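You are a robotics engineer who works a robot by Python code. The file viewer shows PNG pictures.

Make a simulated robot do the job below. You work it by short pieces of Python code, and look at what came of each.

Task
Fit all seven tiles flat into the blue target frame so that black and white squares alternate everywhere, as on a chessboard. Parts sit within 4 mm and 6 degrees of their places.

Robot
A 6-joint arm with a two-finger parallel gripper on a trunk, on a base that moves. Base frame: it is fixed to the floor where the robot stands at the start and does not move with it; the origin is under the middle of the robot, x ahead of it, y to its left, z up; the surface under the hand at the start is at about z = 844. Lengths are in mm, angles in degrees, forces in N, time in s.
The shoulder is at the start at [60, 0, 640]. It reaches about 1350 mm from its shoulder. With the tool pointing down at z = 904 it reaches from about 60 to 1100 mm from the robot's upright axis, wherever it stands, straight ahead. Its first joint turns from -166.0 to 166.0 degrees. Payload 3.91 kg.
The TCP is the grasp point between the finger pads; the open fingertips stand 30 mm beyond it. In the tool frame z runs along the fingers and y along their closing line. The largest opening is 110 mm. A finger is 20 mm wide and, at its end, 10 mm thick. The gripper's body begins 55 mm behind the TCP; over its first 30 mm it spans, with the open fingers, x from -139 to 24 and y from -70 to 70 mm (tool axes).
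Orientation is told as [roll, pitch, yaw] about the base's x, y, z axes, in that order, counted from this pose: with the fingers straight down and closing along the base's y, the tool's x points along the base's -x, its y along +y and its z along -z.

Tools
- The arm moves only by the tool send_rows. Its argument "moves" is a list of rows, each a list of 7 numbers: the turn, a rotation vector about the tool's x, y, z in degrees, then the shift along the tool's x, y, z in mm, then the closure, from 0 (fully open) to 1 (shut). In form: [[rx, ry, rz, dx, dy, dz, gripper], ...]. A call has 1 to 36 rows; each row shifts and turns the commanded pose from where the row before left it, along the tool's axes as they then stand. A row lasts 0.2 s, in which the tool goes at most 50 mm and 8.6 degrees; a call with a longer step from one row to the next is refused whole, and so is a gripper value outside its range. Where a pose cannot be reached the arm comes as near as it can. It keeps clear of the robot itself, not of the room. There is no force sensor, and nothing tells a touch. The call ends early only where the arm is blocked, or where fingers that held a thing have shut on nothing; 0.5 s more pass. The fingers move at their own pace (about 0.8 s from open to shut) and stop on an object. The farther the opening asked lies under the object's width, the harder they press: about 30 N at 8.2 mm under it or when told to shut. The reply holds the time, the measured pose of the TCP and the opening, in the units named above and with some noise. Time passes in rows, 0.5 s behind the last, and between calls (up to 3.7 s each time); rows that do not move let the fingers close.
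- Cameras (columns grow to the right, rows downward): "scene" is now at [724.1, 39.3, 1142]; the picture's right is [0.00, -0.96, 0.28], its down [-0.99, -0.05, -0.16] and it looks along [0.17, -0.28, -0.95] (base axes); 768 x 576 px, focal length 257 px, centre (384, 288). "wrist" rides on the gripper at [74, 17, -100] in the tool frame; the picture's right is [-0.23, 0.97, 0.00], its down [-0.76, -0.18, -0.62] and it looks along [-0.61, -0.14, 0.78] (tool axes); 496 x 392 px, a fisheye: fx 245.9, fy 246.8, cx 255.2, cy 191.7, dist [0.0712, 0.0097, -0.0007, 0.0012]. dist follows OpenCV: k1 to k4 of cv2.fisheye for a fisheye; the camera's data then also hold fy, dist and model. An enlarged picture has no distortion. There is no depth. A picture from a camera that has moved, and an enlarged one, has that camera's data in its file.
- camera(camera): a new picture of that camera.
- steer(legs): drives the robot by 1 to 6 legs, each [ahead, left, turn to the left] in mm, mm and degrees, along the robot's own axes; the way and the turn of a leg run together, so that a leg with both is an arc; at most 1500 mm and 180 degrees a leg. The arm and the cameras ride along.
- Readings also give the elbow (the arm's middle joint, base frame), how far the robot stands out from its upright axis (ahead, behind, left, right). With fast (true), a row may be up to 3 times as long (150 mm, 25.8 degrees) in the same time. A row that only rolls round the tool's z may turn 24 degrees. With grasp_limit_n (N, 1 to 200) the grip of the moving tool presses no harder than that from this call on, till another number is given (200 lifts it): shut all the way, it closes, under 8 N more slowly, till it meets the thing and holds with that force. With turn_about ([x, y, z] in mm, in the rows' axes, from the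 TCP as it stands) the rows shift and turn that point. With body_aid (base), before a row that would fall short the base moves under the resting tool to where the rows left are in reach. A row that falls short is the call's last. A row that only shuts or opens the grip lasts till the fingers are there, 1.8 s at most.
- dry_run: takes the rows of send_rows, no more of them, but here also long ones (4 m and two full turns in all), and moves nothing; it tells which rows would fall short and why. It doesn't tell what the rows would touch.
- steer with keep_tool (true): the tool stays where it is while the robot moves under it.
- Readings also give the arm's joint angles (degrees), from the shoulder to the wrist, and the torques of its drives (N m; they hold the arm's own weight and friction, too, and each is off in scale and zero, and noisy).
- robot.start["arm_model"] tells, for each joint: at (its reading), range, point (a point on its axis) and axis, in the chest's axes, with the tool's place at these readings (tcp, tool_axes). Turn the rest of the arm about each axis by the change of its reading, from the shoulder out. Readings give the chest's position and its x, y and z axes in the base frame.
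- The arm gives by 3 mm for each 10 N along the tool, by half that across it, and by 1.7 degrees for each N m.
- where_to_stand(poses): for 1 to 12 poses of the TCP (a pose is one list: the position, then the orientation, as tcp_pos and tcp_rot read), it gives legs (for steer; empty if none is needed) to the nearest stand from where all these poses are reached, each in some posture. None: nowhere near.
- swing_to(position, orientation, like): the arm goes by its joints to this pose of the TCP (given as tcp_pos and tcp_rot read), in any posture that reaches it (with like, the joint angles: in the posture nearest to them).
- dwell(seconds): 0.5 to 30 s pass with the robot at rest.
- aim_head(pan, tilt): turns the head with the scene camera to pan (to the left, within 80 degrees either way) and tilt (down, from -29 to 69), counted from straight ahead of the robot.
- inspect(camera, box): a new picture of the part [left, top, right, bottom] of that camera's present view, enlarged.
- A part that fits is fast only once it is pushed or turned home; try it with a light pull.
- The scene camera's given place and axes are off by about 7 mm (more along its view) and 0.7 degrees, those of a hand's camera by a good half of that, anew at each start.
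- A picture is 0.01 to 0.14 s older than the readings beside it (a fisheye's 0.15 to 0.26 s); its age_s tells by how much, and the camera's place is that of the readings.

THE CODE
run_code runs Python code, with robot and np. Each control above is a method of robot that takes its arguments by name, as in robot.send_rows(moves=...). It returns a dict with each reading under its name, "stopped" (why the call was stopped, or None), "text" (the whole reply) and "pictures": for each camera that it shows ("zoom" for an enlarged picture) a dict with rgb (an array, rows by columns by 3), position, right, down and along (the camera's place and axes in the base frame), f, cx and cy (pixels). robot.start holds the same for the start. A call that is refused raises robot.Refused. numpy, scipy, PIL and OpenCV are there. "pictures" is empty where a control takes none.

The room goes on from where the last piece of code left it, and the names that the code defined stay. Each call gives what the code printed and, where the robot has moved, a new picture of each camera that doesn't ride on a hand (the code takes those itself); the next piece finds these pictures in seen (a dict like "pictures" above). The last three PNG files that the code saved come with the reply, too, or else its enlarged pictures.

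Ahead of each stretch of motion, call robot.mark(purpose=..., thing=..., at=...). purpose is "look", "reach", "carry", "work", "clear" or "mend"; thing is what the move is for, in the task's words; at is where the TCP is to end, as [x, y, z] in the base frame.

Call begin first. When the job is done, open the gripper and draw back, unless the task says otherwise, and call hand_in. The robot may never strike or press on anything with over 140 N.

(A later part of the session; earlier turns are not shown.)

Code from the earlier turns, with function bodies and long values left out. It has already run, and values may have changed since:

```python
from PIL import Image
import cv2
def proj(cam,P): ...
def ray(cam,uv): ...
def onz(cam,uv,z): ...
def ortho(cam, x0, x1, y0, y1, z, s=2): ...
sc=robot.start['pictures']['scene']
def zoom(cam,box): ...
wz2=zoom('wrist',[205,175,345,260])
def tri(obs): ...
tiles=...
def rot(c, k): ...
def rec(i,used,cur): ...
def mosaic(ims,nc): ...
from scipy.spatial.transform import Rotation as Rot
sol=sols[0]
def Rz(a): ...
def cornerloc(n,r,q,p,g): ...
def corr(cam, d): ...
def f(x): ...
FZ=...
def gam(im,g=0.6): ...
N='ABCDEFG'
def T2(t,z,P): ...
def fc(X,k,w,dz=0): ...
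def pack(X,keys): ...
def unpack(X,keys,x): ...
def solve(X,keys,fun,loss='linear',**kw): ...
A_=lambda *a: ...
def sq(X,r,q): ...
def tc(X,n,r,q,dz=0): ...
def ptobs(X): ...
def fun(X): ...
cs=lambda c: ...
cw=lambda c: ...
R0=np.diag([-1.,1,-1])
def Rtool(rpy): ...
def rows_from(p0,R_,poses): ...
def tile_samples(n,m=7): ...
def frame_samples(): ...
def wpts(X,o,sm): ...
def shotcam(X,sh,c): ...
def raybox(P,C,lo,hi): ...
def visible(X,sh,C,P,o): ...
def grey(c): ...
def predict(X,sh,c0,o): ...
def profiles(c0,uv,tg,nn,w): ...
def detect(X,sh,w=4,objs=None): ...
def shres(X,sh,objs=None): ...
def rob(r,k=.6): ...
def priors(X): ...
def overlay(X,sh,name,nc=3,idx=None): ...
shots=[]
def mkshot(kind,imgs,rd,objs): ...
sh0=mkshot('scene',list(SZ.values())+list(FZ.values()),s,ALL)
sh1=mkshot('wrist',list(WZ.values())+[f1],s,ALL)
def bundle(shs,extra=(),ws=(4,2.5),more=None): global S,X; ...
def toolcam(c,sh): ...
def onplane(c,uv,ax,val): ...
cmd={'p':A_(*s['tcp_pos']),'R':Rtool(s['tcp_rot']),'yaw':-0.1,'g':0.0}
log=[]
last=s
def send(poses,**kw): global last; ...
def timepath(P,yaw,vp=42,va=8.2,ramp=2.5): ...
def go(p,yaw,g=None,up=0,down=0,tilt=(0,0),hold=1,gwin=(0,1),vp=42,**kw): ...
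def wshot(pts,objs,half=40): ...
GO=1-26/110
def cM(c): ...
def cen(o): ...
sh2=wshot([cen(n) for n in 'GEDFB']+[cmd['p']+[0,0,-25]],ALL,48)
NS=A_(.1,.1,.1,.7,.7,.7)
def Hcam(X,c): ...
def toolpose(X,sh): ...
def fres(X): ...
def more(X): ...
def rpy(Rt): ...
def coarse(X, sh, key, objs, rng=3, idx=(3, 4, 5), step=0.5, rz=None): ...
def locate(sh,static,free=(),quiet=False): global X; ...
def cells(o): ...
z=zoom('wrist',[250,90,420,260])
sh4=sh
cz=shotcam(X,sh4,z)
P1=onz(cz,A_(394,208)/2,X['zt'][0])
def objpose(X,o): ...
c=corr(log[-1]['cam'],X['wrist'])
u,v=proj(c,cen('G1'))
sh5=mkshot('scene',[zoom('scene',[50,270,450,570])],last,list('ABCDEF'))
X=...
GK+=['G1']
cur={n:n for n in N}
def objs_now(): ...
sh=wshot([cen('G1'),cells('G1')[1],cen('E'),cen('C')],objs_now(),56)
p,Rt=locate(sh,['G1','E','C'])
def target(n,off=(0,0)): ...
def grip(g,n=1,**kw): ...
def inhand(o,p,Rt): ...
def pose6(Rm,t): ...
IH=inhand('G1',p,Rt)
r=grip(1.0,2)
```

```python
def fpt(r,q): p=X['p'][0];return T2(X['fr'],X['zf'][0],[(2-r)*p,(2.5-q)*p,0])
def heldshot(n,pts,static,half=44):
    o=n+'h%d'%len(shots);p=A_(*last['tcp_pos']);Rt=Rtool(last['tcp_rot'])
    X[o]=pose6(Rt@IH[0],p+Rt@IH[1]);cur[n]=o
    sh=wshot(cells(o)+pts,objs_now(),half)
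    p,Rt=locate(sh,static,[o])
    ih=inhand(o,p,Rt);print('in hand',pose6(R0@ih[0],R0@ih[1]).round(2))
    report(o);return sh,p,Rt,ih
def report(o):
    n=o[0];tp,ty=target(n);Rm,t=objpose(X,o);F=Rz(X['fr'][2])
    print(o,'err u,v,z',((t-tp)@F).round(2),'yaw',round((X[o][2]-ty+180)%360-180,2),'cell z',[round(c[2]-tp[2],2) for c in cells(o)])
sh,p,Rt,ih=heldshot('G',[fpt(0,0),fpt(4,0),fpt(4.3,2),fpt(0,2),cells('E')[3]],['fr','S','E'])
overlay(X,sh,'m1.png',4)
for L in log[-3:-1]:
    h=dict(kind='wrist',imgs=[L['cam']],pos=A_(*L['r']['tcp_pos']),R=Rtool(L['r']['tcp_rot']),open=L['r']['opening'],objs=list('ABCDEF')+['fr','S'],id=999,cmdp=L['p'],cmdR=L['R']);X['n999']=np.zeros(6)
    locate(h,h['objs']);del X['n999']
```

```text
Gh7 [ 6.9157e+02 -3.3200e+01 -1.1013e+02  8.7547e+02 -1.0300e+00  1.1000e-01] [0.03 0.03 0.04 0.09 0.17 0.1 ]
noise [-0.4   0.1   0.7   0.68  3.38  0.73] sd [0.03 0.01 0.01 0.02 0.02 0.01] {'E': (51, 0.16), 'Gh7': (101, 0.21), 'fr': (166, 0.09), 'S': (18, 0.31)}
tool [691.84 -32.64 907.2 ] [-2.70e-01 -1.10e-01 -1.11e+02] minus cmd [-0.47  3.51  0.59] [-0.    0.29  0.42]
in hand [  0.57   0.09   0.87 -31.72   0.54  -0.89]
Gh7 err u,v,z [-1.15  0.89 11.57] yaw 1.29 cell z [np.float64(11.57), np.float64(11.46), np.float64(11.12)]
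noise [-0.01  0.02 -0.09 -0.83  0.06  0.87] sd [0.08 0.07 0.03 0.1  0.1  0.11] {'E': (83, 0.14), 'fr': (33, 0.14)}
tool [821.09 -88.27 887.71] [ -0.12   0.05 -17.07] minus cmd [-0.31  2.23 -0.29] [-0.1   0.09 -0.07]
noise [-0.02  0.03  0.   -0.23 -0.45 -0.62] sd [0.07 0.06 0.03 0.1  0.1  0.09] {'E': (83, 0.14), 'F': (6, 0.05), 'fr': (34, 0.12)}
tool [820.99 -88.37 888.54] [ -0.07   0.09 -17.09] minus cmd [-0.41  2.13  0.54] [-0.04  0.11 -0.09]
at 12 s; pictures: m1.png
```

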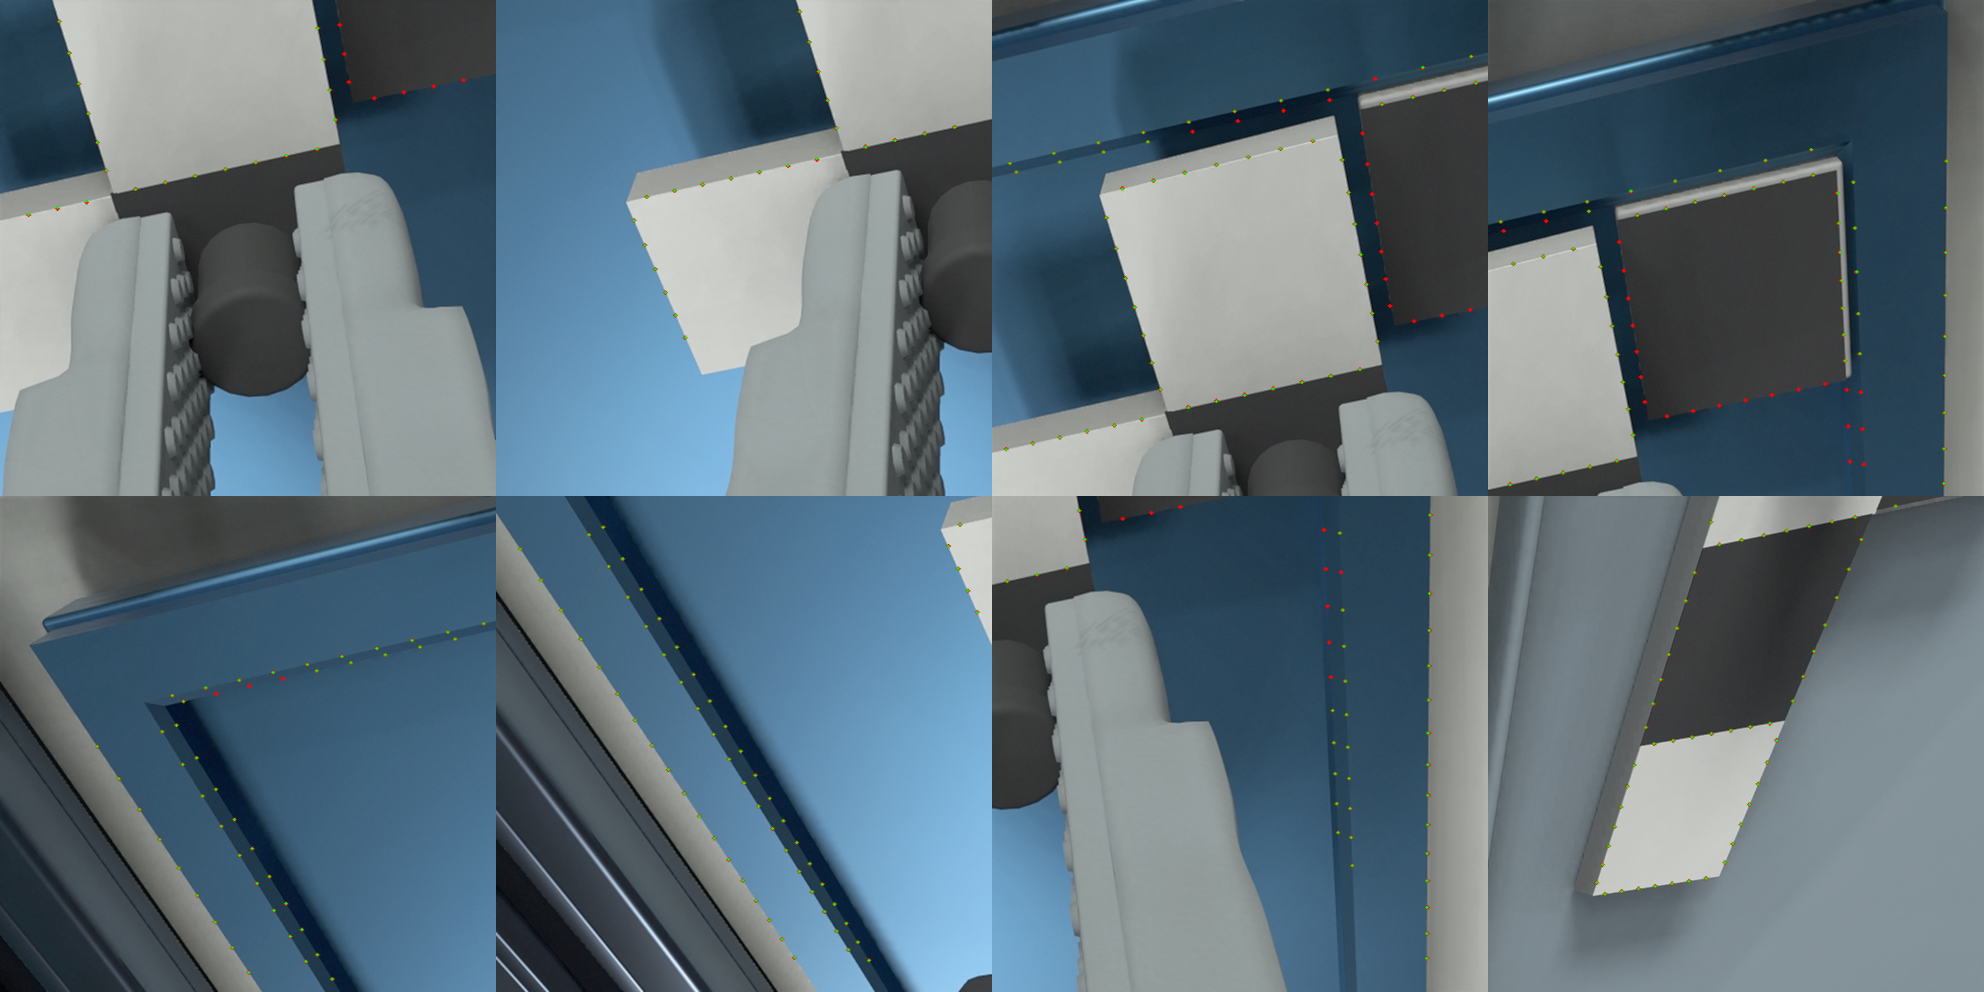

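```python
def sideview(sh,c0,P0,dirv,L=(-10,20),Zr=(-14,4),s=25):
    c=shotcam(X,sh,c0);a,zz=np.meshgrid(np.arange(L[0],L[1],1/s),np.arange(Zr[1],Zr[0],-1/s))
    P=P0+a[...,None]*dirv+zz[...,None]*A_(0,0,1);uv=proj(c,P).astype(np.float32)-.5
    im=gam(cv2.remap(c0['rgb'],uv[...,0],uv[...,1],cv2.INTER_CUBIC),.55).copy()
    for k in range(Zr[0],Zr[1]):
        y=int((Zr[1]-k)*s);cv2.line(im,(0,y),(40,y),(255,0,0),1);cv2.line(im,(400,y),(415,y),(255,0,0),1);cv2.putText(im,str(k),(42,y+4),0,.4,(255,255,0))
    d=c['position']-P0;nr=np.cross(dirv,[0,0,1]);print('view slope',abs(d@nr)/d[2])
    return im
F=Rz(X['fr'][2]);sh7=sh
u,v=proj(shotcam(X,sh7,log[-1]['cam']),tc(X,'D',1.5,-1.5));zd=zoom('wrist',[496-50,v-25,496,v+25])
ims=[sideview(sh4,sh4['imgs'][3],tc(X,'B',2.5,.5),Rz(X['B'][2])[:,0]),sideview(sh7,zd,tc(X,'D',1.5,-1.5),-Rz(X['D'][2])[:,1]),
sideview(sh7,sh7['imgs'][5],fc(X,'NL',X['wi'][0])-F[:,1]*60,-F[:,1]),sideview(sh0,FZ['NR'],fc(X,'NR',X['wi'][0]),F[:,0])]
Image.fromarray(mosaic(ims,2)).save('m1.png');Image.fromarray(gam(zd['rgb'])).save('m2.png')
```

```text
view slope 1.3690123869239885
view slope 1.3462858216289715
view slope 0.7043354263628315
view slope 0.6916891327045077
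at 12 s; pictures: m1.png, m2.png
```

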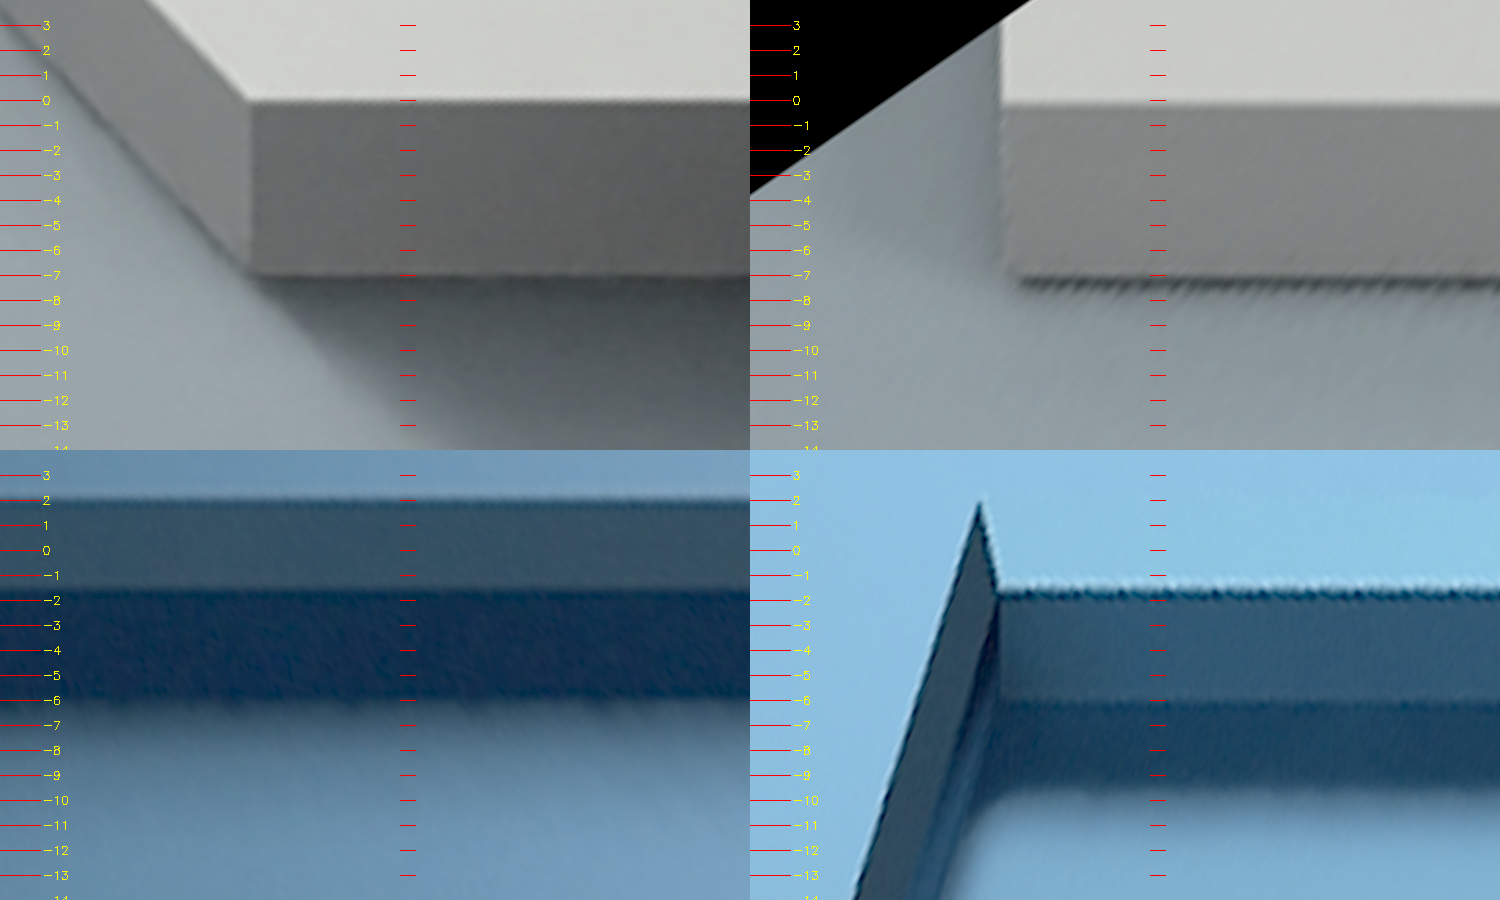

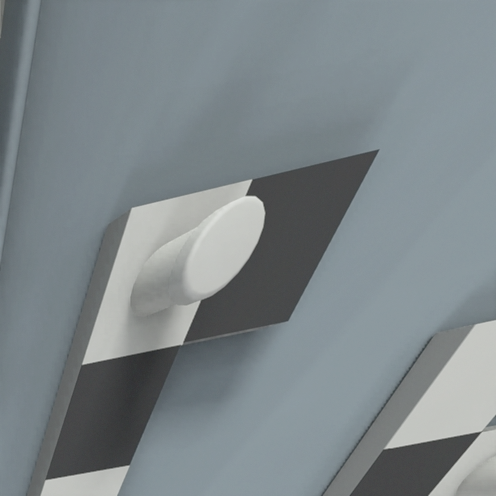

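```python
X['th']=A_(7.0)
def seat(o,zerr=0.,off=(0,0),dyaw=0,n_lat=3,n_down=4,hold=2,tiltgain=1.,zmid=9.5):
    # move the held tile onto its target: line up first, then sink
    tp,ty=target(o[0],off);Rm,t=objpose(X,o)
    rv=Rot.from_matrix(Rz(ty+dyaw)@Rm.T).as_rotvec();rv[:2]*=tiltgain
    pt,_=toolpose(X,shots[-1]);arm=pt-t;d=tp-t;z0=-d[2];zm=max(zerr,min(z0,zmid));poses=[]
    seq=[((i+1)/n_lat,z0+(zm-z0)*((i+1)/n_lat)**2) for i in range(n_lat)]
    if zm>zerr: seq+=[(1,zm+(zerr-zm)*np.sin((i+1)/n_down*np.pi/2)**1.5) for i in range(n_down)]
    for a,z in seq:
        dR=Rot.from_rotvec(rv*a).as_matrix()
        poses.append((cmd['p']+dR@arm-arm+A_(d[0]*a,d[1]*a,z-z0),dR@cmd['R'],cmd['g']))
    r=send(poses+[poses[-1]]*hold);cmd['yaw']+=np.degrees(rv[2]);return r
IH=ih
seat(cur['G'],0.2)
sh,p,Rt,ih=heldshot('G',[fpt(0,0),fpt(4,0),fpt(4.3,2),fpt(0,2),cells('E')[3]],['fr','S','E'])
overlay(X,sh,'m1.png',4,range(4))
```

```text
n 9 cmd [692.99 -37.97 895.24] | t 13.4 [692.0, -35.4, 896.4] [-0.3, 0.8, -112.6] open 11.9 stop None 
  j [3.6, 4.6, 0.0, 103.2, 1.0, 72.0, 108.8] [0.11, -29.34, -0.12, -21.93, -0.08, 0.08, 0.09]
Gh8 [ 6.9100e+02 -3.6090e+01 -1.1182e+02  8.6507e+02 -7.0000e-02 -2.3000e-01] [0.03 0.03 0.04 0.11 0.2  0.12]
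noise [ 0.05 -0.07 -0.02  0.91  2.04 -0.02] sd [0.03 0.01 0.01 0.02 0.02 0.02] {'E': (45, 0.23), 'Gh8': (72, 0.12), 'fr': (156, 0.1), 'S': (18, 0.35)}
tool [691.1  -36.09 896.8 ] [  -0.34    0.94 -112.67] minus cmd [-1.89  1.88  1.56] [-0.02  0.08  0.04]
in hand [  0.56   0.09   0.85 -31.73   0.58  -0.92]
Gh8 err u,v,z [-0.62 -2.    1.16] yaw -0.4 cell z [np.float64(1.16), np.float64(1.06), np.float64(1.17)]
at 13 s; pictures: scene, m1.png
```

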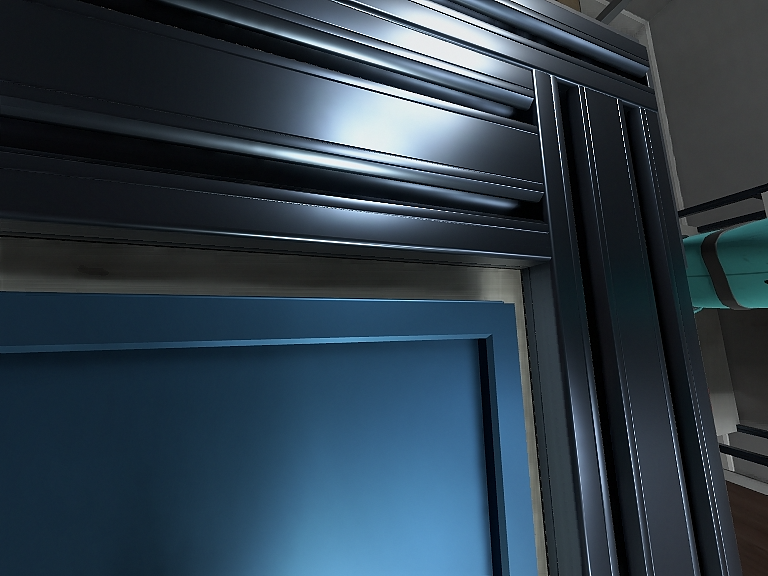

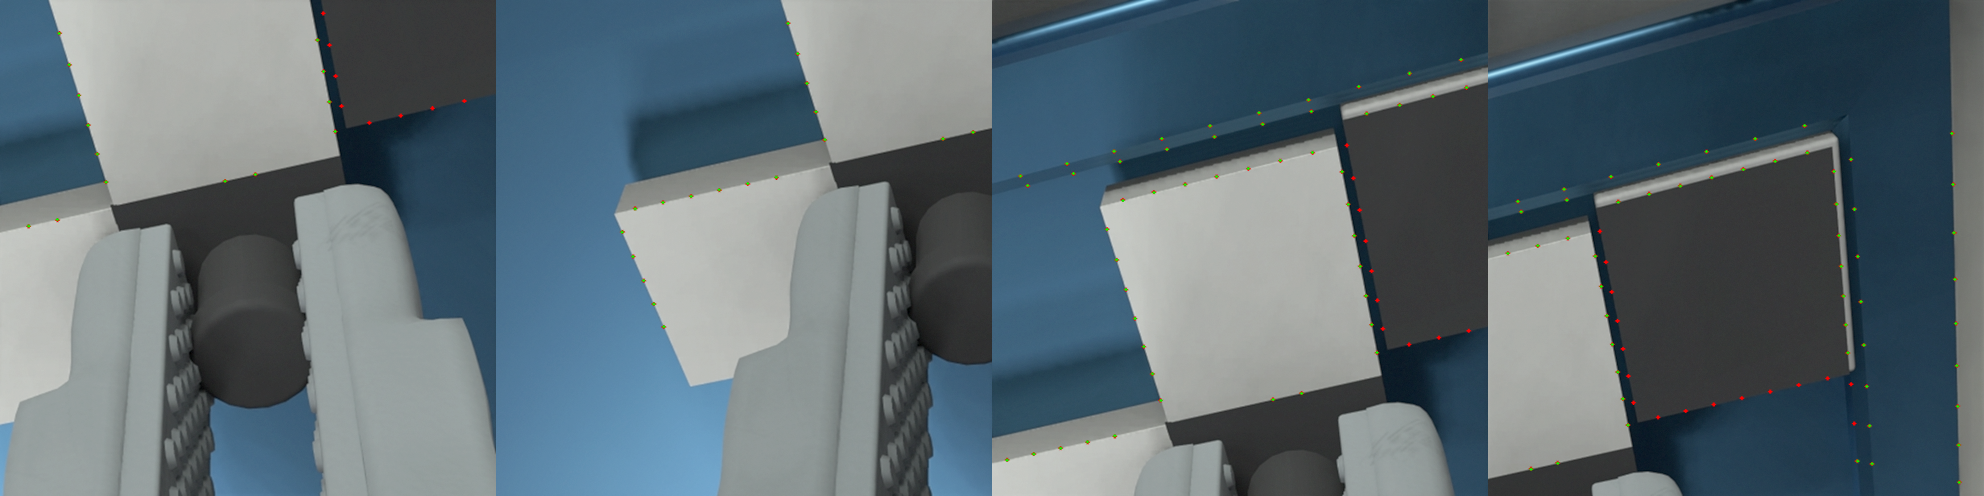

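```python
def settle(sec=.5):
    global last
    r=robot.dwell(seconds=sec);last=r
    c=robot.camera(camera='wrist')['pictures']['wrist']
    log.append(dict(p=cmd['p'].copy(),R=cmd['R'].copy(),r={k:v for k,v in r.items() if k!='pictures'},cam=c))
    print('settled t',r['t'],r['tcp_pos'],r['tcp_rot'],r['opening'],r['joint angles'],r['joint torques'])
IH=ih;settle()
sh,p,Rt,ih=heldshot('G',[fpt(0,0),fpt(4,0),fpt(4.3,2),fpt(0,2),cells('E')[3]],['fr','S','E'])
```

```text
settled t 13.9 [692.0, -35.4, 896.4] [-0.3, 0.8, -112.6] 11.9 [3.6, 4.6, 0.0, 103.2, 1.0, 72.0, 108.8] [0.3, -29.76, 0.04, -22.09, -0.15, 0.07, 0.08]
Gh9 [ 6.9110e+02 -3.5900e+01 -1.1181e+02  8.6480e+02 -5.0000e-02 -1.5000e-01] [0.03 0.03 0.04 0.11 0.2  0.12]
noise [ 0.06 -0.04 -0.03  1.03  2.23 -0.35] sd [0.03 0.01 0.01 0.02 0.02 0.02] {'E': (45, 0.2), 'Gh9': (73, 0.16), 'fr': (157, 0.09), 'S': (18, 0.26)}
tool [691.23 -35.89 896.57] [  -0.37    0.95 -112.67] minus cmd [-1.76  2.08  1.33] [-0.01  0.11  0.04]
in hand [  0.58   0.09   0.87 -31.76   0.52  -0.94]
Gh9 err u,v,z [-0.6  -1.79  0.89] yaw -0.39 cell z [np.float64(0.89), np.float64(0.82), np.float64(0.9)]
at 14 s; pictures: scene, 130_zoom.png, 131_zoom.png, 132_zoom.png
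```

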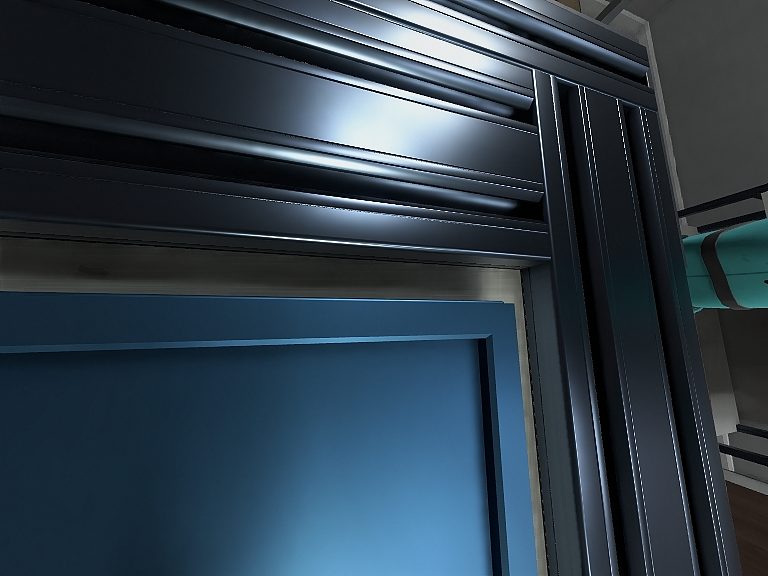

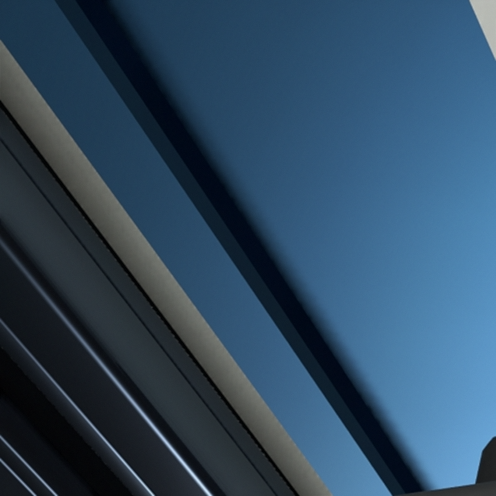

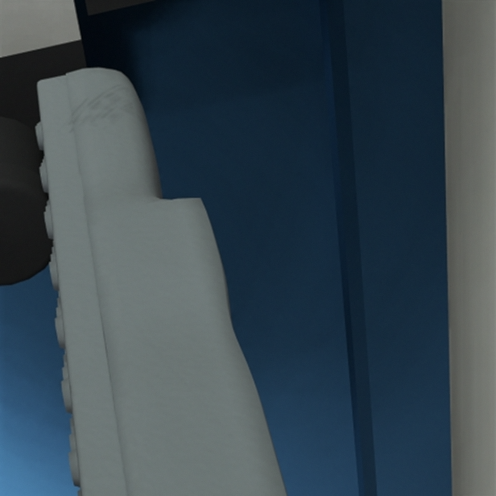

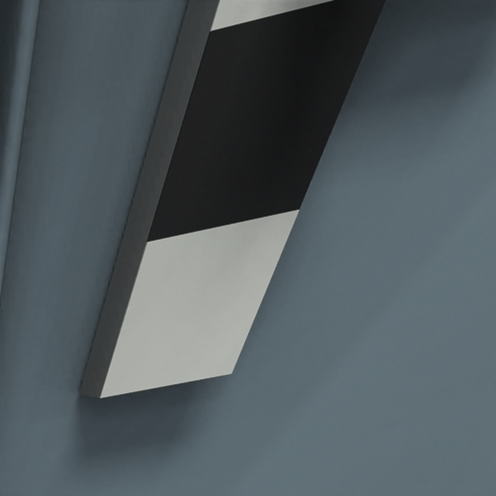

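```python
IH=ih
seat(cur['G'],0.2,n_lat=2,hold=0);settle()
sh,p,Rt,ih=heldshot('G',[fpt(0,0),fpt(4,0),fpt(4.3,2),fpt(0,2),cells('E')[3]],['fr','S','E'])
overlay(X,sh,'m1.png',4,range(4))
```

```text
n 6 cmd [694.29 -36.55 894.55] | t 15.4 [693.6, -34.8, 895.8] [-0.2, 0.8, -112.1] open 11.9 stop None 
  j [3.4, 4.7, 0.0, 103.1, 0.9, 72.0, 108.5] [-0.21, -28.47, -0.39, -21.21, 0.03, 0.19, 0.05]
settled t 15.9 [693.6, -34.8, 895.8] [-0.3, 0.9, -112.1] 11.9 [3.4, 4.7, 0.0, 103.0, 1.0, 72.0, 108.4] [0.23, -29.41, -0.18, -20.95, -0.05, 0.07, -0.02]
Gh10 [ 6.9237e+02 -3.4580e+01 -1.1127e+02  8.6446e+02 -4.8000e-01  1.0000e-02] [0.03 0.03 0.04 0.11 0.21 0.12]
noise [ 0.06  0.03  0.04 -0.47  2.16  0.55] sd [0.03 0.01 0.01 0.02 0.02 0.02] {'E': (43, 0.19), 'Gh10': (73, 0.16), 'fr': (148, 0.12), 'S': (18, 0.25)}
tool [692.55 -34.44 896.28] [  -0.39    0.91 -112.18] minus cmd [-1.74  2.11  1.73] [-0.08 -0.01  0.15]
in hand [  0.7    0.1    0.9  -31.81   0.56  -1.35]
Gh10 err u,v,z [ 0.1  -0.1   0.56] yaw 0.15 cell z [np.float64(0.56), np.float64(0.49), np.float64(0.36)]
at 16 s; pictures: scene, m1.png
```

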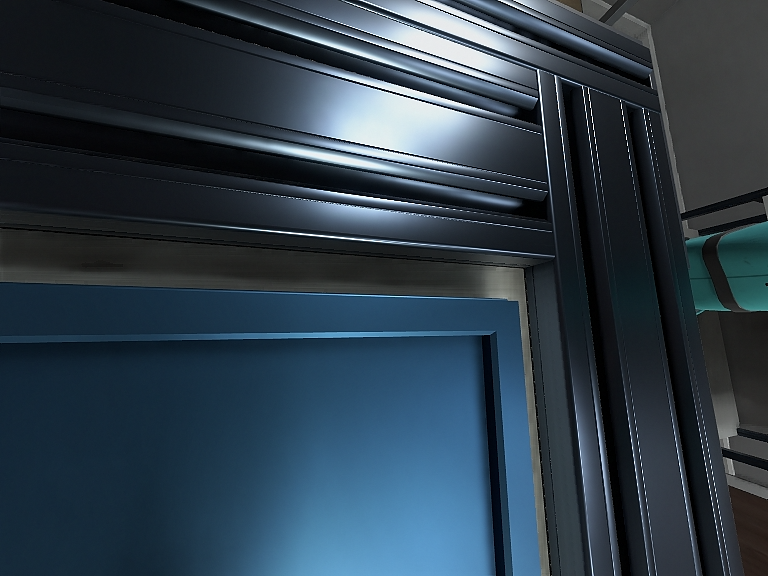

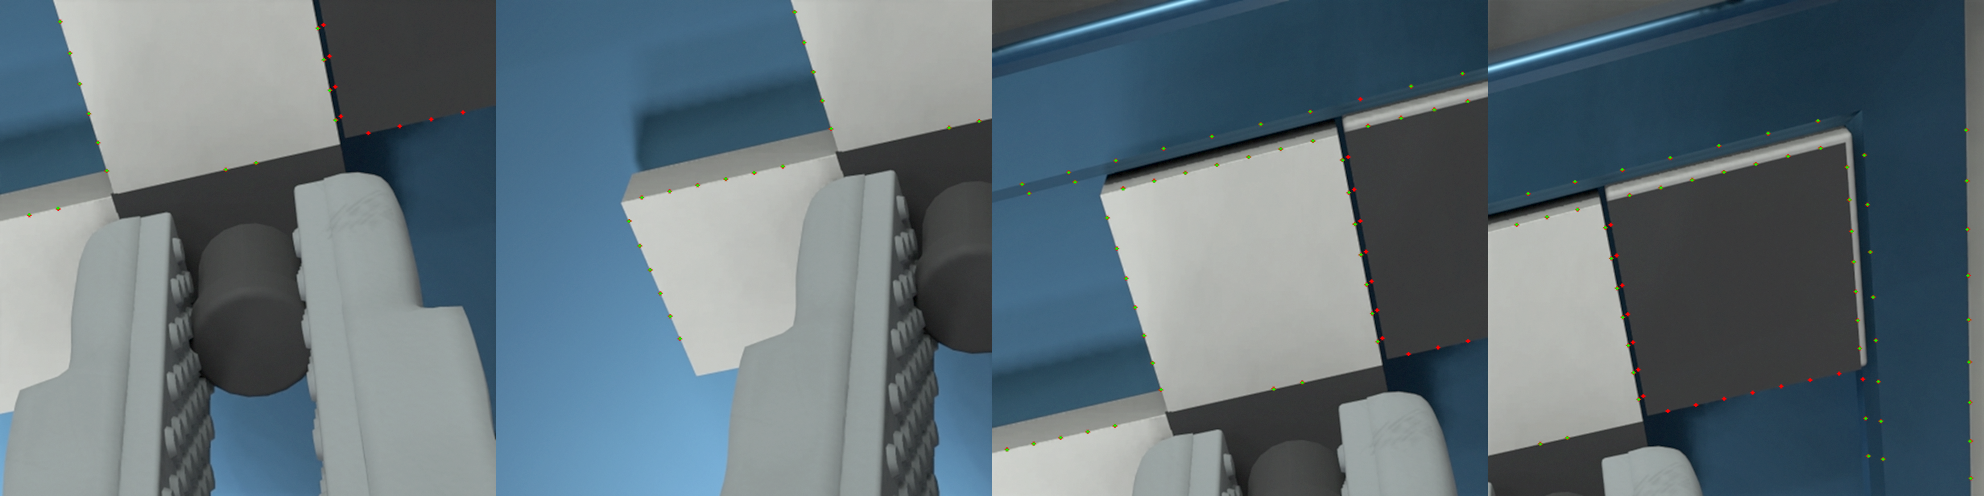

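```python
c0=shotcam(X,sh0,sc);c1=shotcam(X,sh1,wz2)
print('block',tri([(c0,(327,281)),(c1,(177,152))]),tri([(c0,(254,249)),(c1,(320,166))]))
b=onz(c0,A_(139,282),850);print('tall block',b,[(h,proj(c0,b+[0,0,h]).round()) for h in (10,20,30)])
OFF=A_(-0.8,2.0,1.0)
NAME={'A':'four-square T tile','B':'five-square V tile','C':'Z tile','D':'S tile','E':'four-square L tile','F':'five-square T tile','G':'small three-square L tile'}
def fl(v): return [float(round(a)) for a in v]
def release(n,pts,static):
    robot.mark(purpose='clear',thing=NAME[n],at=fl(cmd['p']))
    grip(GO,1);settle()
    X[n+'p']=X[cur[n]][:3].copy();cur[n]=n+'p'
    sh=wshot(cells(cur[n])+pts,objs_now(),44);placed=[o for o in cur.values() if o[1:2]=='p']
    locate(sh,static,placed)
    for o in placed: report(o)
    return sh
sh=release('G',[fpt(0,0),fpt(4,0),fpt(4.3,2),fpt(0,2),cells('E')[3]],['fr','S','E'])
def approach(n,yaw,others):
    t=objpose(X,cur[n])[1]
    robot.mark(purpose='reach',thing=NAME[n],at=fl(t+[0,0,32]))
    go(t+[0,0,32+22]-OFF,yaw,up=50,down=25,hold=0);settle()
    sh=wshot(cells(cur[n])+[cen(cur[o]) for o in others],objs_now(),48)
    p,Rt=locate(sh,[cur[n]]+[cur[o] for o in others])
    print('knob in tool',(t-p)@Rt);overlay(X,sh,'m1.png',4)
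    Image.fromarray(log[-1]['cam']['rgb']).save('w0.png')
    return sh,p,Rt
sh,p,Rt=approach('C',X['C'][2]-90,'AE')
```

```text
block (array([766.6,  20.8, 881.8]), array([0.9, 0.9])) (array([794.2,  89.4, 878.2]), array([0.3, 0.3]))
tall block [761.25700091 189.54198575 850.        ] [(10, array([132., 280.])), (20, array([125., 278.])), (30, array([117., 276.]))]
n 1 cmd [694.29 -36.55 894.55] | t 16.5 [693.6, -34.4, 895.5] [-0.3, 0.9, -112.1] open 26.3 stop None 
  j [3.4, 4.7, 0.0, 103.1, 1.0, 72.0, 108.5] [-0.31, -29.53, -0.39, -21.13, -0.07, -0.03, 0.08]
settled t 17.0 [693.6, -34.3, 895.4] [-0.3, 0.9, -112.1] 26.3 [3.4, 4.7, 0.0, 103.1, 1.0, 72.0, 108.5] [0.61, -29.64, -0.37, -21.68, -0.15, 0.09, 0.05]
Gp [ 692.2   -34.64 -111.47] [0.02 0.01 0.04]
noise [ 0.04  0.04  0.03 -0.46  2.11  0.53] sd [0.03 0.01 0.01 0.02 0.02 0.02] {'E': (43, 0.21), 'Gp': (81, 0.22), 'fr': (139, 0.1), 'S': (17, 0.28)}
tool [692.57 -33.96 895.88] [  -0.45    0.88 -112.18] minus cmd [-1.72  2.59  1.34] [-0.09  0.06  0.14]
Gp err u,v,z [-0.03 -0.22  0.  ] yaw -0.05 cell z [np.float64(0.0), np.float64(0.0), np.float64(0.0)]
n 10 cmd [915.6  114.91 909.04] | t 20.1 [915.1, 115.7, 910.6] [-0.2, 0.1, -114.1] open 26.3 stop None 
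  j [-7.8, 26.8, 0.0, 70.8, 0.1, 82.2, 121.8] [0.37, -51.74, -0.23, -22.31, -0.08, 0.14, 0.06]
settled t 20.6 [915.1, 115.7, 910.6] [-0.2, 0.0, -114.1] 26.3 [-7.8, 26.8, 0.0, 70.8, 0.1, 82.2, 121.8] [0.18, -51.37, -0.37, -22.07, -0.21, 0.07, 0.1]
noise [ 0.03 -0.1  -0.01  0.31  1.6  -1.02] sd [0.05 0.03 0.01 0.04 0.04 0.04] {'A': (77, 0.11), 'C': (150, 0.25)}
tool [913.87 116.77 910.91] [-2.4000e-01  7.0000e-02 -1.1409e+02] minus cmd [-1.73  1.86  1.88] [0.17 0.19 0.32]
knob in tool [ 0.4381378   1.02363387 54.87341047]
at 21 s; pictures: scene, m1.png, w0.png
```

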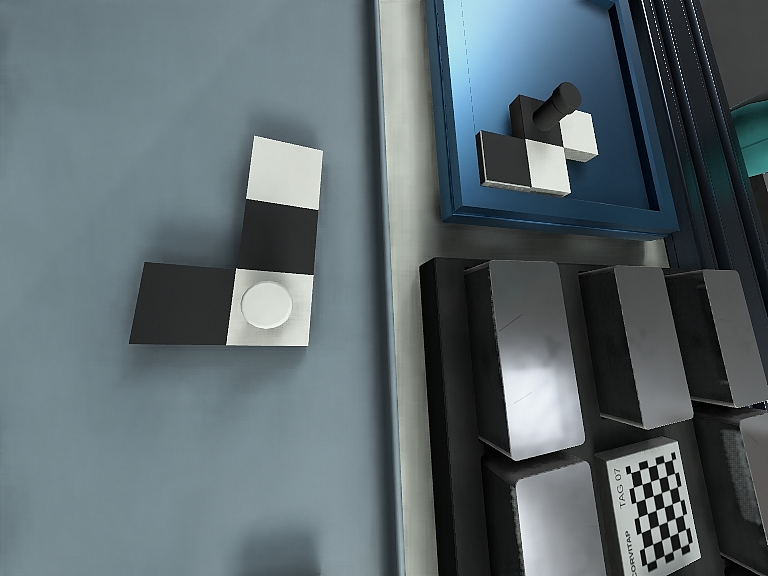

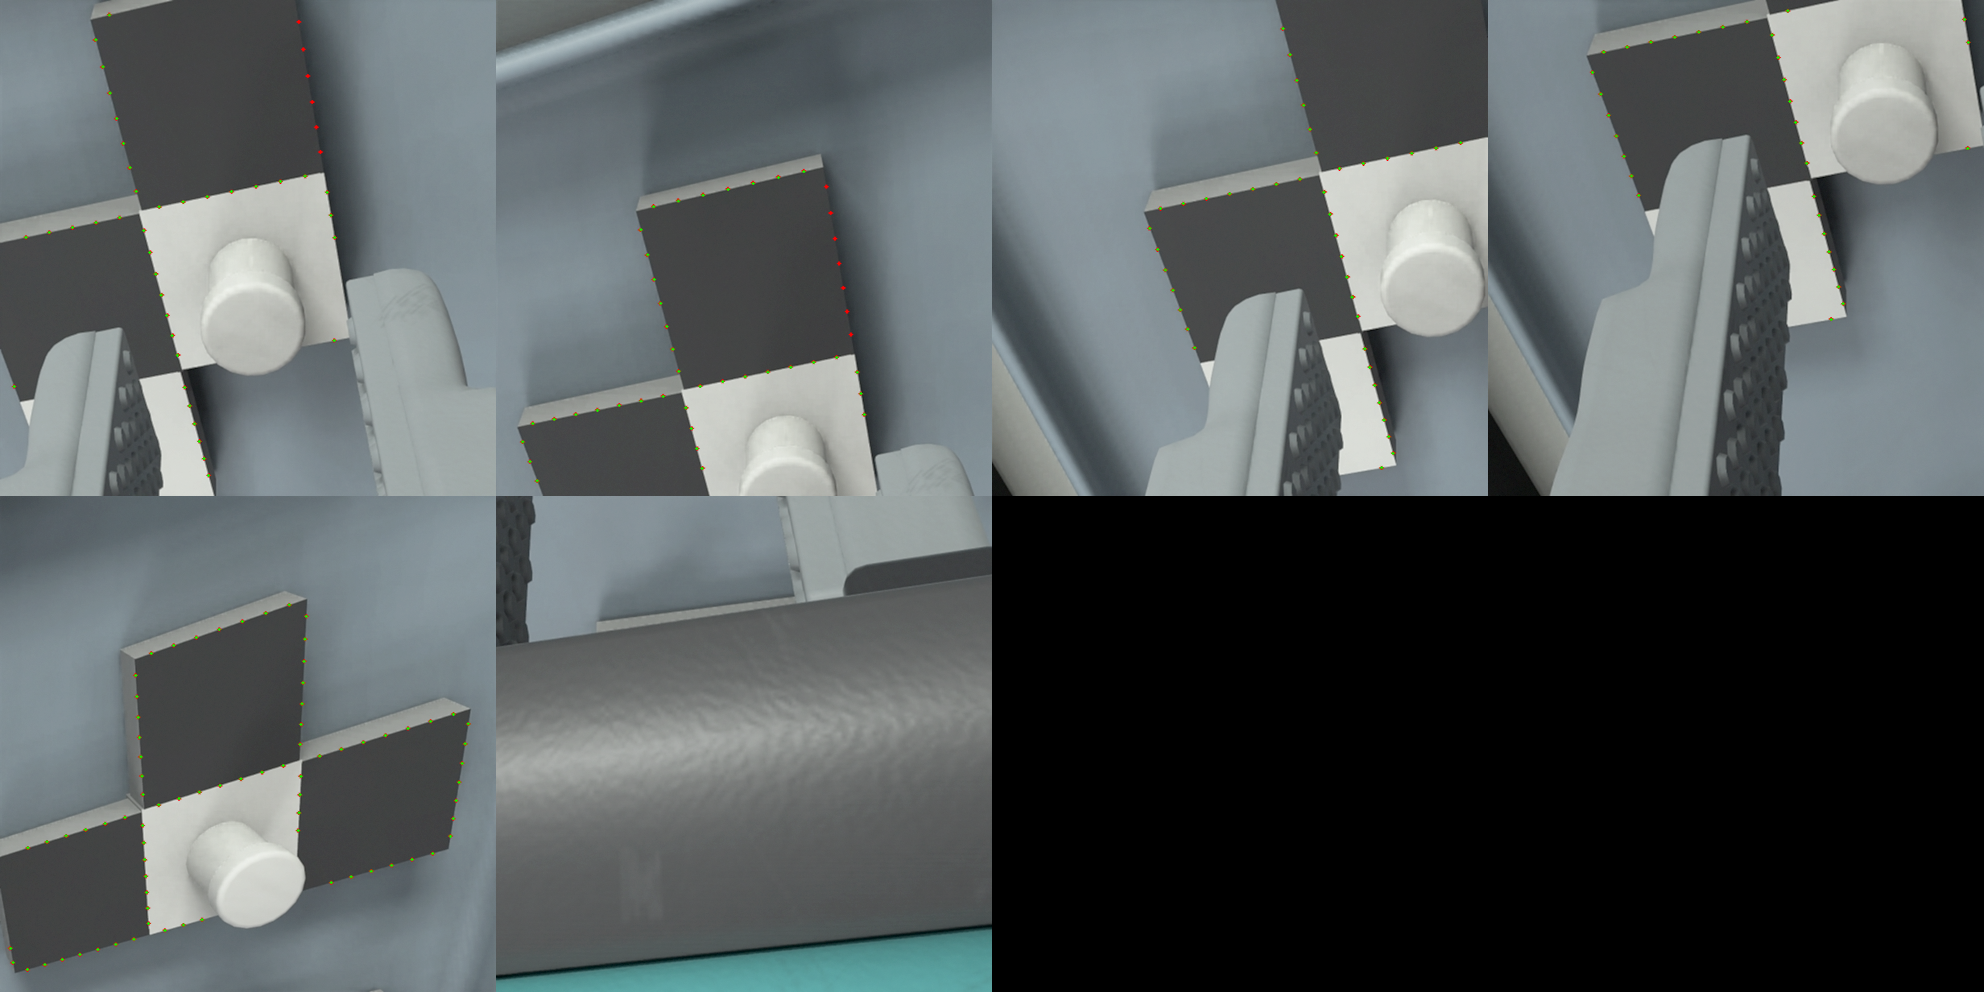

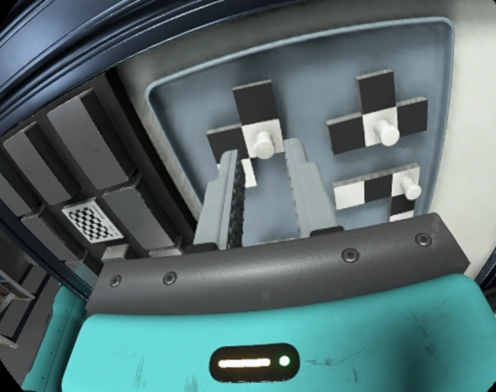

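```python
from math import comb
def bez(p0,p,up,down,u):
    B=np.stack([comb(5,i)*u**i*(1-u)**(5-i) for i in range(6)],1);w=A_(0,0,0,1,1,1)
    a=p0+[0,0,up];b=p+[0,0,down];C=a+(b-a)*w[:,None];C[0]=p0;C[5]=p;C[1,2]-=up*.3;C[4,2]-=down*.3
    return B@C,B@w
def clearance(n,p,yaw,up,down,held=True):
    P,w=bez(cmd['p'],A_(*p),up,down,np.linspace(0,1,120));F=Rz(X['fr'][2]);res={}
    if held: L=np.array([A_(-c[0]*26+a,-c[1]*26+b,-8) for c in tiles[n][0] for a in (-13,-6,0,6,13) for b in (-13,-6,0,6,13)])@IH[0].T+IH[1]
    else: L=np.array([[a,b,30.] for a in (-10,0,10) for b in (-24,-18,-13,13,18,24)])
    for q,wi in zip(P,w):
        W=L@(Rz(cmd['yaw']+(yaw-cmd['yaw'])*wi)@R0).T+q+OFF
        lb=(W-A_(767,21,0))@F;ms={'blocks':((lb[:,0]<15)&(lb[:,1]>-12),884)}
        for k,o in cur.items():
            if held and k==n: continue
            t=objpose(X,o)[1];ms[k]=(np.hypot(*(W-t)[:,:2].T)<9.5,t[2]+16)
        for k,(m,z) in ms.items():
            if m.any(): res[k]=min(res.get(k,99),round(float(W[m,2].min()-z),1))
    return res
def pick(n,p,Rt,others):
    global IH
    t=objpose(X,cur[n])[1]
    go(cmd['p']+t+[0,0,32.2]-p,cmd['yaw'],vp=20,hold=0)
    sh=wshot(cells(cur[n])+[cen(cur[o]) for o in others],objs_now(),48)
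    p,Rt=locate(sh,[cur[n]]+[cur[o] for o in others]);k=(t-p)@Rt;r=shres(X,sh,[cur[n]])
    print('knob in tool',k);overlay(X,sh,'m1.png',4)
    if len(r)>50 and np.median(np.abs(r))<.5 and np.hypot(k[0],k[1])<2.5:
        IH=inhand(cur[n],p,Rt);IH[1][1]=0
        r=grip(1.0,1);return 9<r['opening']<16
    return False
ok=pick('C',p,Rt,'A');print(ok)
tp,ty=target('C');print(tp,ty,clearance('C',tp+[0,0,32+12]-OFF,ty,70,45))
```

```text
n 4 cmd [916.53 115.06 886.36] | t 21.7 [917.2, 117.0, 888.0] [-0.2, 0.0, -114.1] open 26.3 stop None 
  j [-7.8, 27.2, 0.0, 72.7, 0.1, 80.0, 121.8] [0.37, -51.99, -0.21, -21.76, -0.24, 0.04, 0.06]
noise [0.06 0.01 0.11 0.07 0.42 2.29] sd [0.05 0.03 0.02 0.03 0.03 0.04] {'A': (73, 0.09), 'C': (83, 0.19)}
tool [914.96 116.23 890.78] [-2.6000e-01  6.0000e-02 -1.1409e+02] minus cmd [-1.56  1.17  4.42] [0.17 0.21 0.32]
knob in tool [ 0.52122668 -0.27520067 34.74274006]
n 1 cmd [916.53 115.06 886.36] | t 22.2 [915.2, 115.7, 887.0] [0.2, 0.0, -114.6] open 12.3 stop None 
  j [-7.8, 27.0, 0.0, 73.0, -0.2, 79.5, 122.4] [0.29, -51.86, -0.22, -22.36, -0.23, 0.11, 0.03]
True
[682.82545625 -58.62599539 863.90351731] 158.57965537128126 {'E': 28.4, 'blocks': 13.2, 'G': -14.9}
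at 22 s; pictures: scene, m1.png
```

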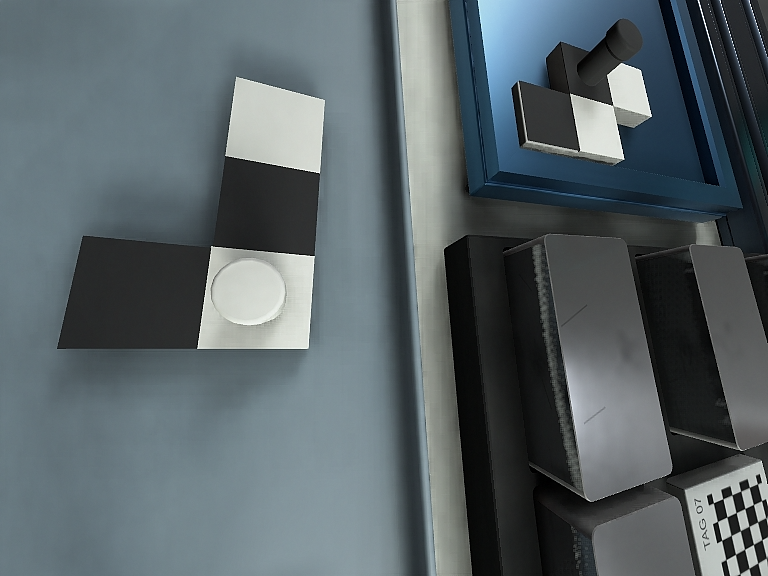

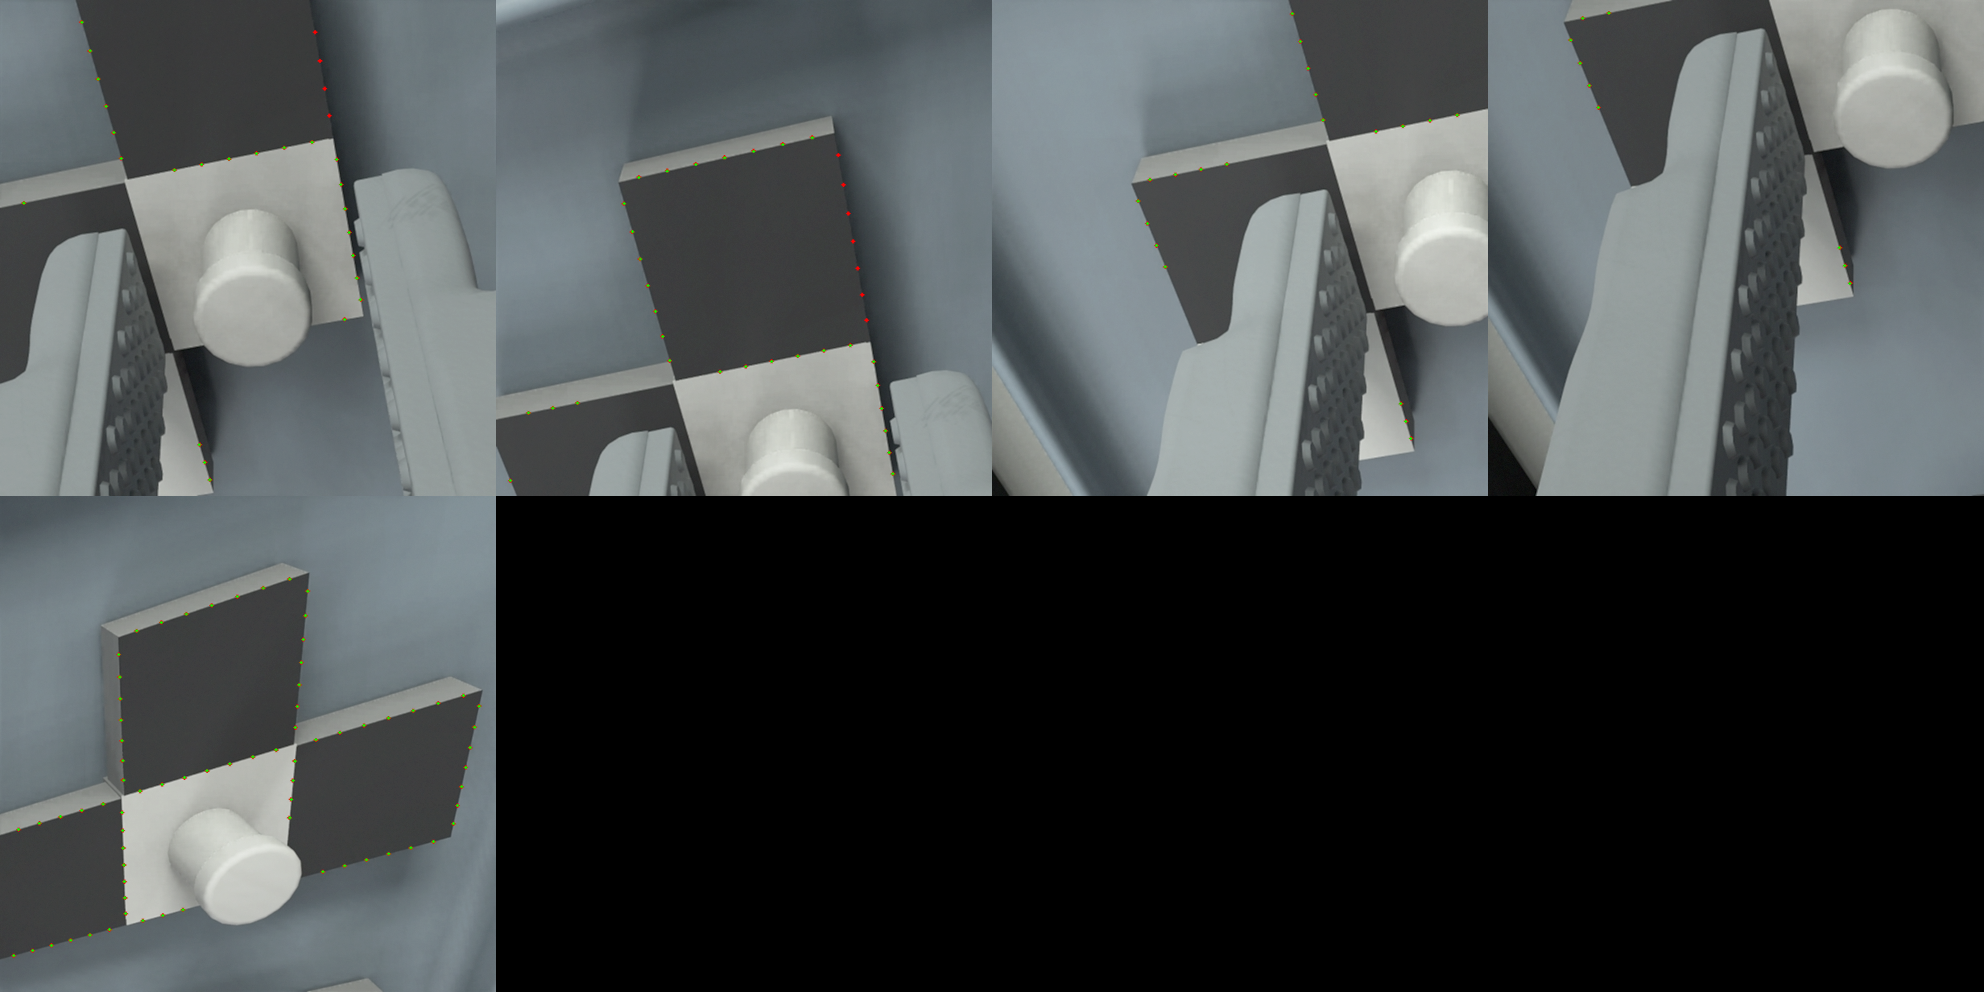

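```python
def carry_goal(n,sign):
    tp,ty=target(n);dy=(ty-pose6(cmd['R']@IH[0],np.zeros(3))[2]+180)%360-180
    if abs(dy)>150 and np.sign(dy)!=sign: dy+=360*sign
    yaw=cmd['yaw']+dy
    return tp+[0,0,12.5]-Rz(yaw)@R0@IH[1]-OFF,yaw
def carry(n,sign,up=70,down=50):
    g,yaw=carry_goal(n,sign);cl=clearance(n,g,yaw,up,down);print(g,yaw,cl)
    assert min(cl.values(),default=99)>7
    robot.mark(purpose='carry',thing=NAME[n],at=fl(target(n)[0]+[0,0,32]))
    go(g,yaw,up=up,down=down,hold=0);settle()
    Image.fromarray(log[-1]['cam']['rgb']).resize((992,784),Image.LANCZOS).save('w0.png')
IH[1][2]=32;OFF=A_(-1.2,2.0,1.2)
carry('C',1,75,60)
sh,p,Rt,ih=heldshot('C',[fpt(0,5),fpt(4,5),fpt(4.3,2.5),fpt(-.3,3),fpt(2,5.3)],['fr','S','Gp'])
overlay(X,sh,'m1.png',4)
```

```text
[684.21310784 -60.13971961 907.20351731] 68.89862749926644 {'blocks': 26.9, 'E': 38.9, 'G': 11.2}
n 26 cmd [684.21 -60.14 907.2 ] | t 28.5 [685.1, -58.9, 907.8] [0.1, -0.2, 68.7] open 12.3 stop None 
  j [5.5, 3.8, 0.0, 102.8, 0.2, 73.2, -74.2] [0.28, -29.05, -0.32, -22.05, 0.03, -0.06, 0.06]
settled t 29.0 [685.1, -58.9, 907.8] [0.1, -0.2, 68.7] 12.3 [5.5, 3.8, 0.0, 102.8, 0.2, 73.2, -74.2] [0.63, -29.07, -0.43, -21.94, 0.07, -0.03, 0.09]
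Ch14 [ 6.8375e+02 -5.8670e+01  1.5846e+02  8.7690e+02  4.2000e-01 -4.0000e-02] [0.08 0.07 0.13 0.13 0.23 0.33]
noise [-0.03  0.07  0.06  0.21 -1.2   0.76] sd [0.03 0.04 0.01 0.06 0.04 0.04] {'Ch14': (71, 0.15), 'Gp': (5, 0.05), 'fr': (160, 0.13)}
tool [683.7  -58.88 908.42] [ 2.000e-02 -1.900e-01  6.867e+01] minus cmd [-0.52  1.26  1.22] [ 0.18 -0.05 -0.22]
in hand [ 1.100e-01  2.000e-02  8.979e+01 -3.152e+01  1.000e-01 -2.200e-01]
Ch14 err u,v,z [ 0.87  0.3  13.  ] yaw -0.12 cell z [np.float64(13.0), np.float64(12.81), np.float64(12.94), np.float64(13.13)]
at 29 s; pictures: scene, w0.png, m1.png
```

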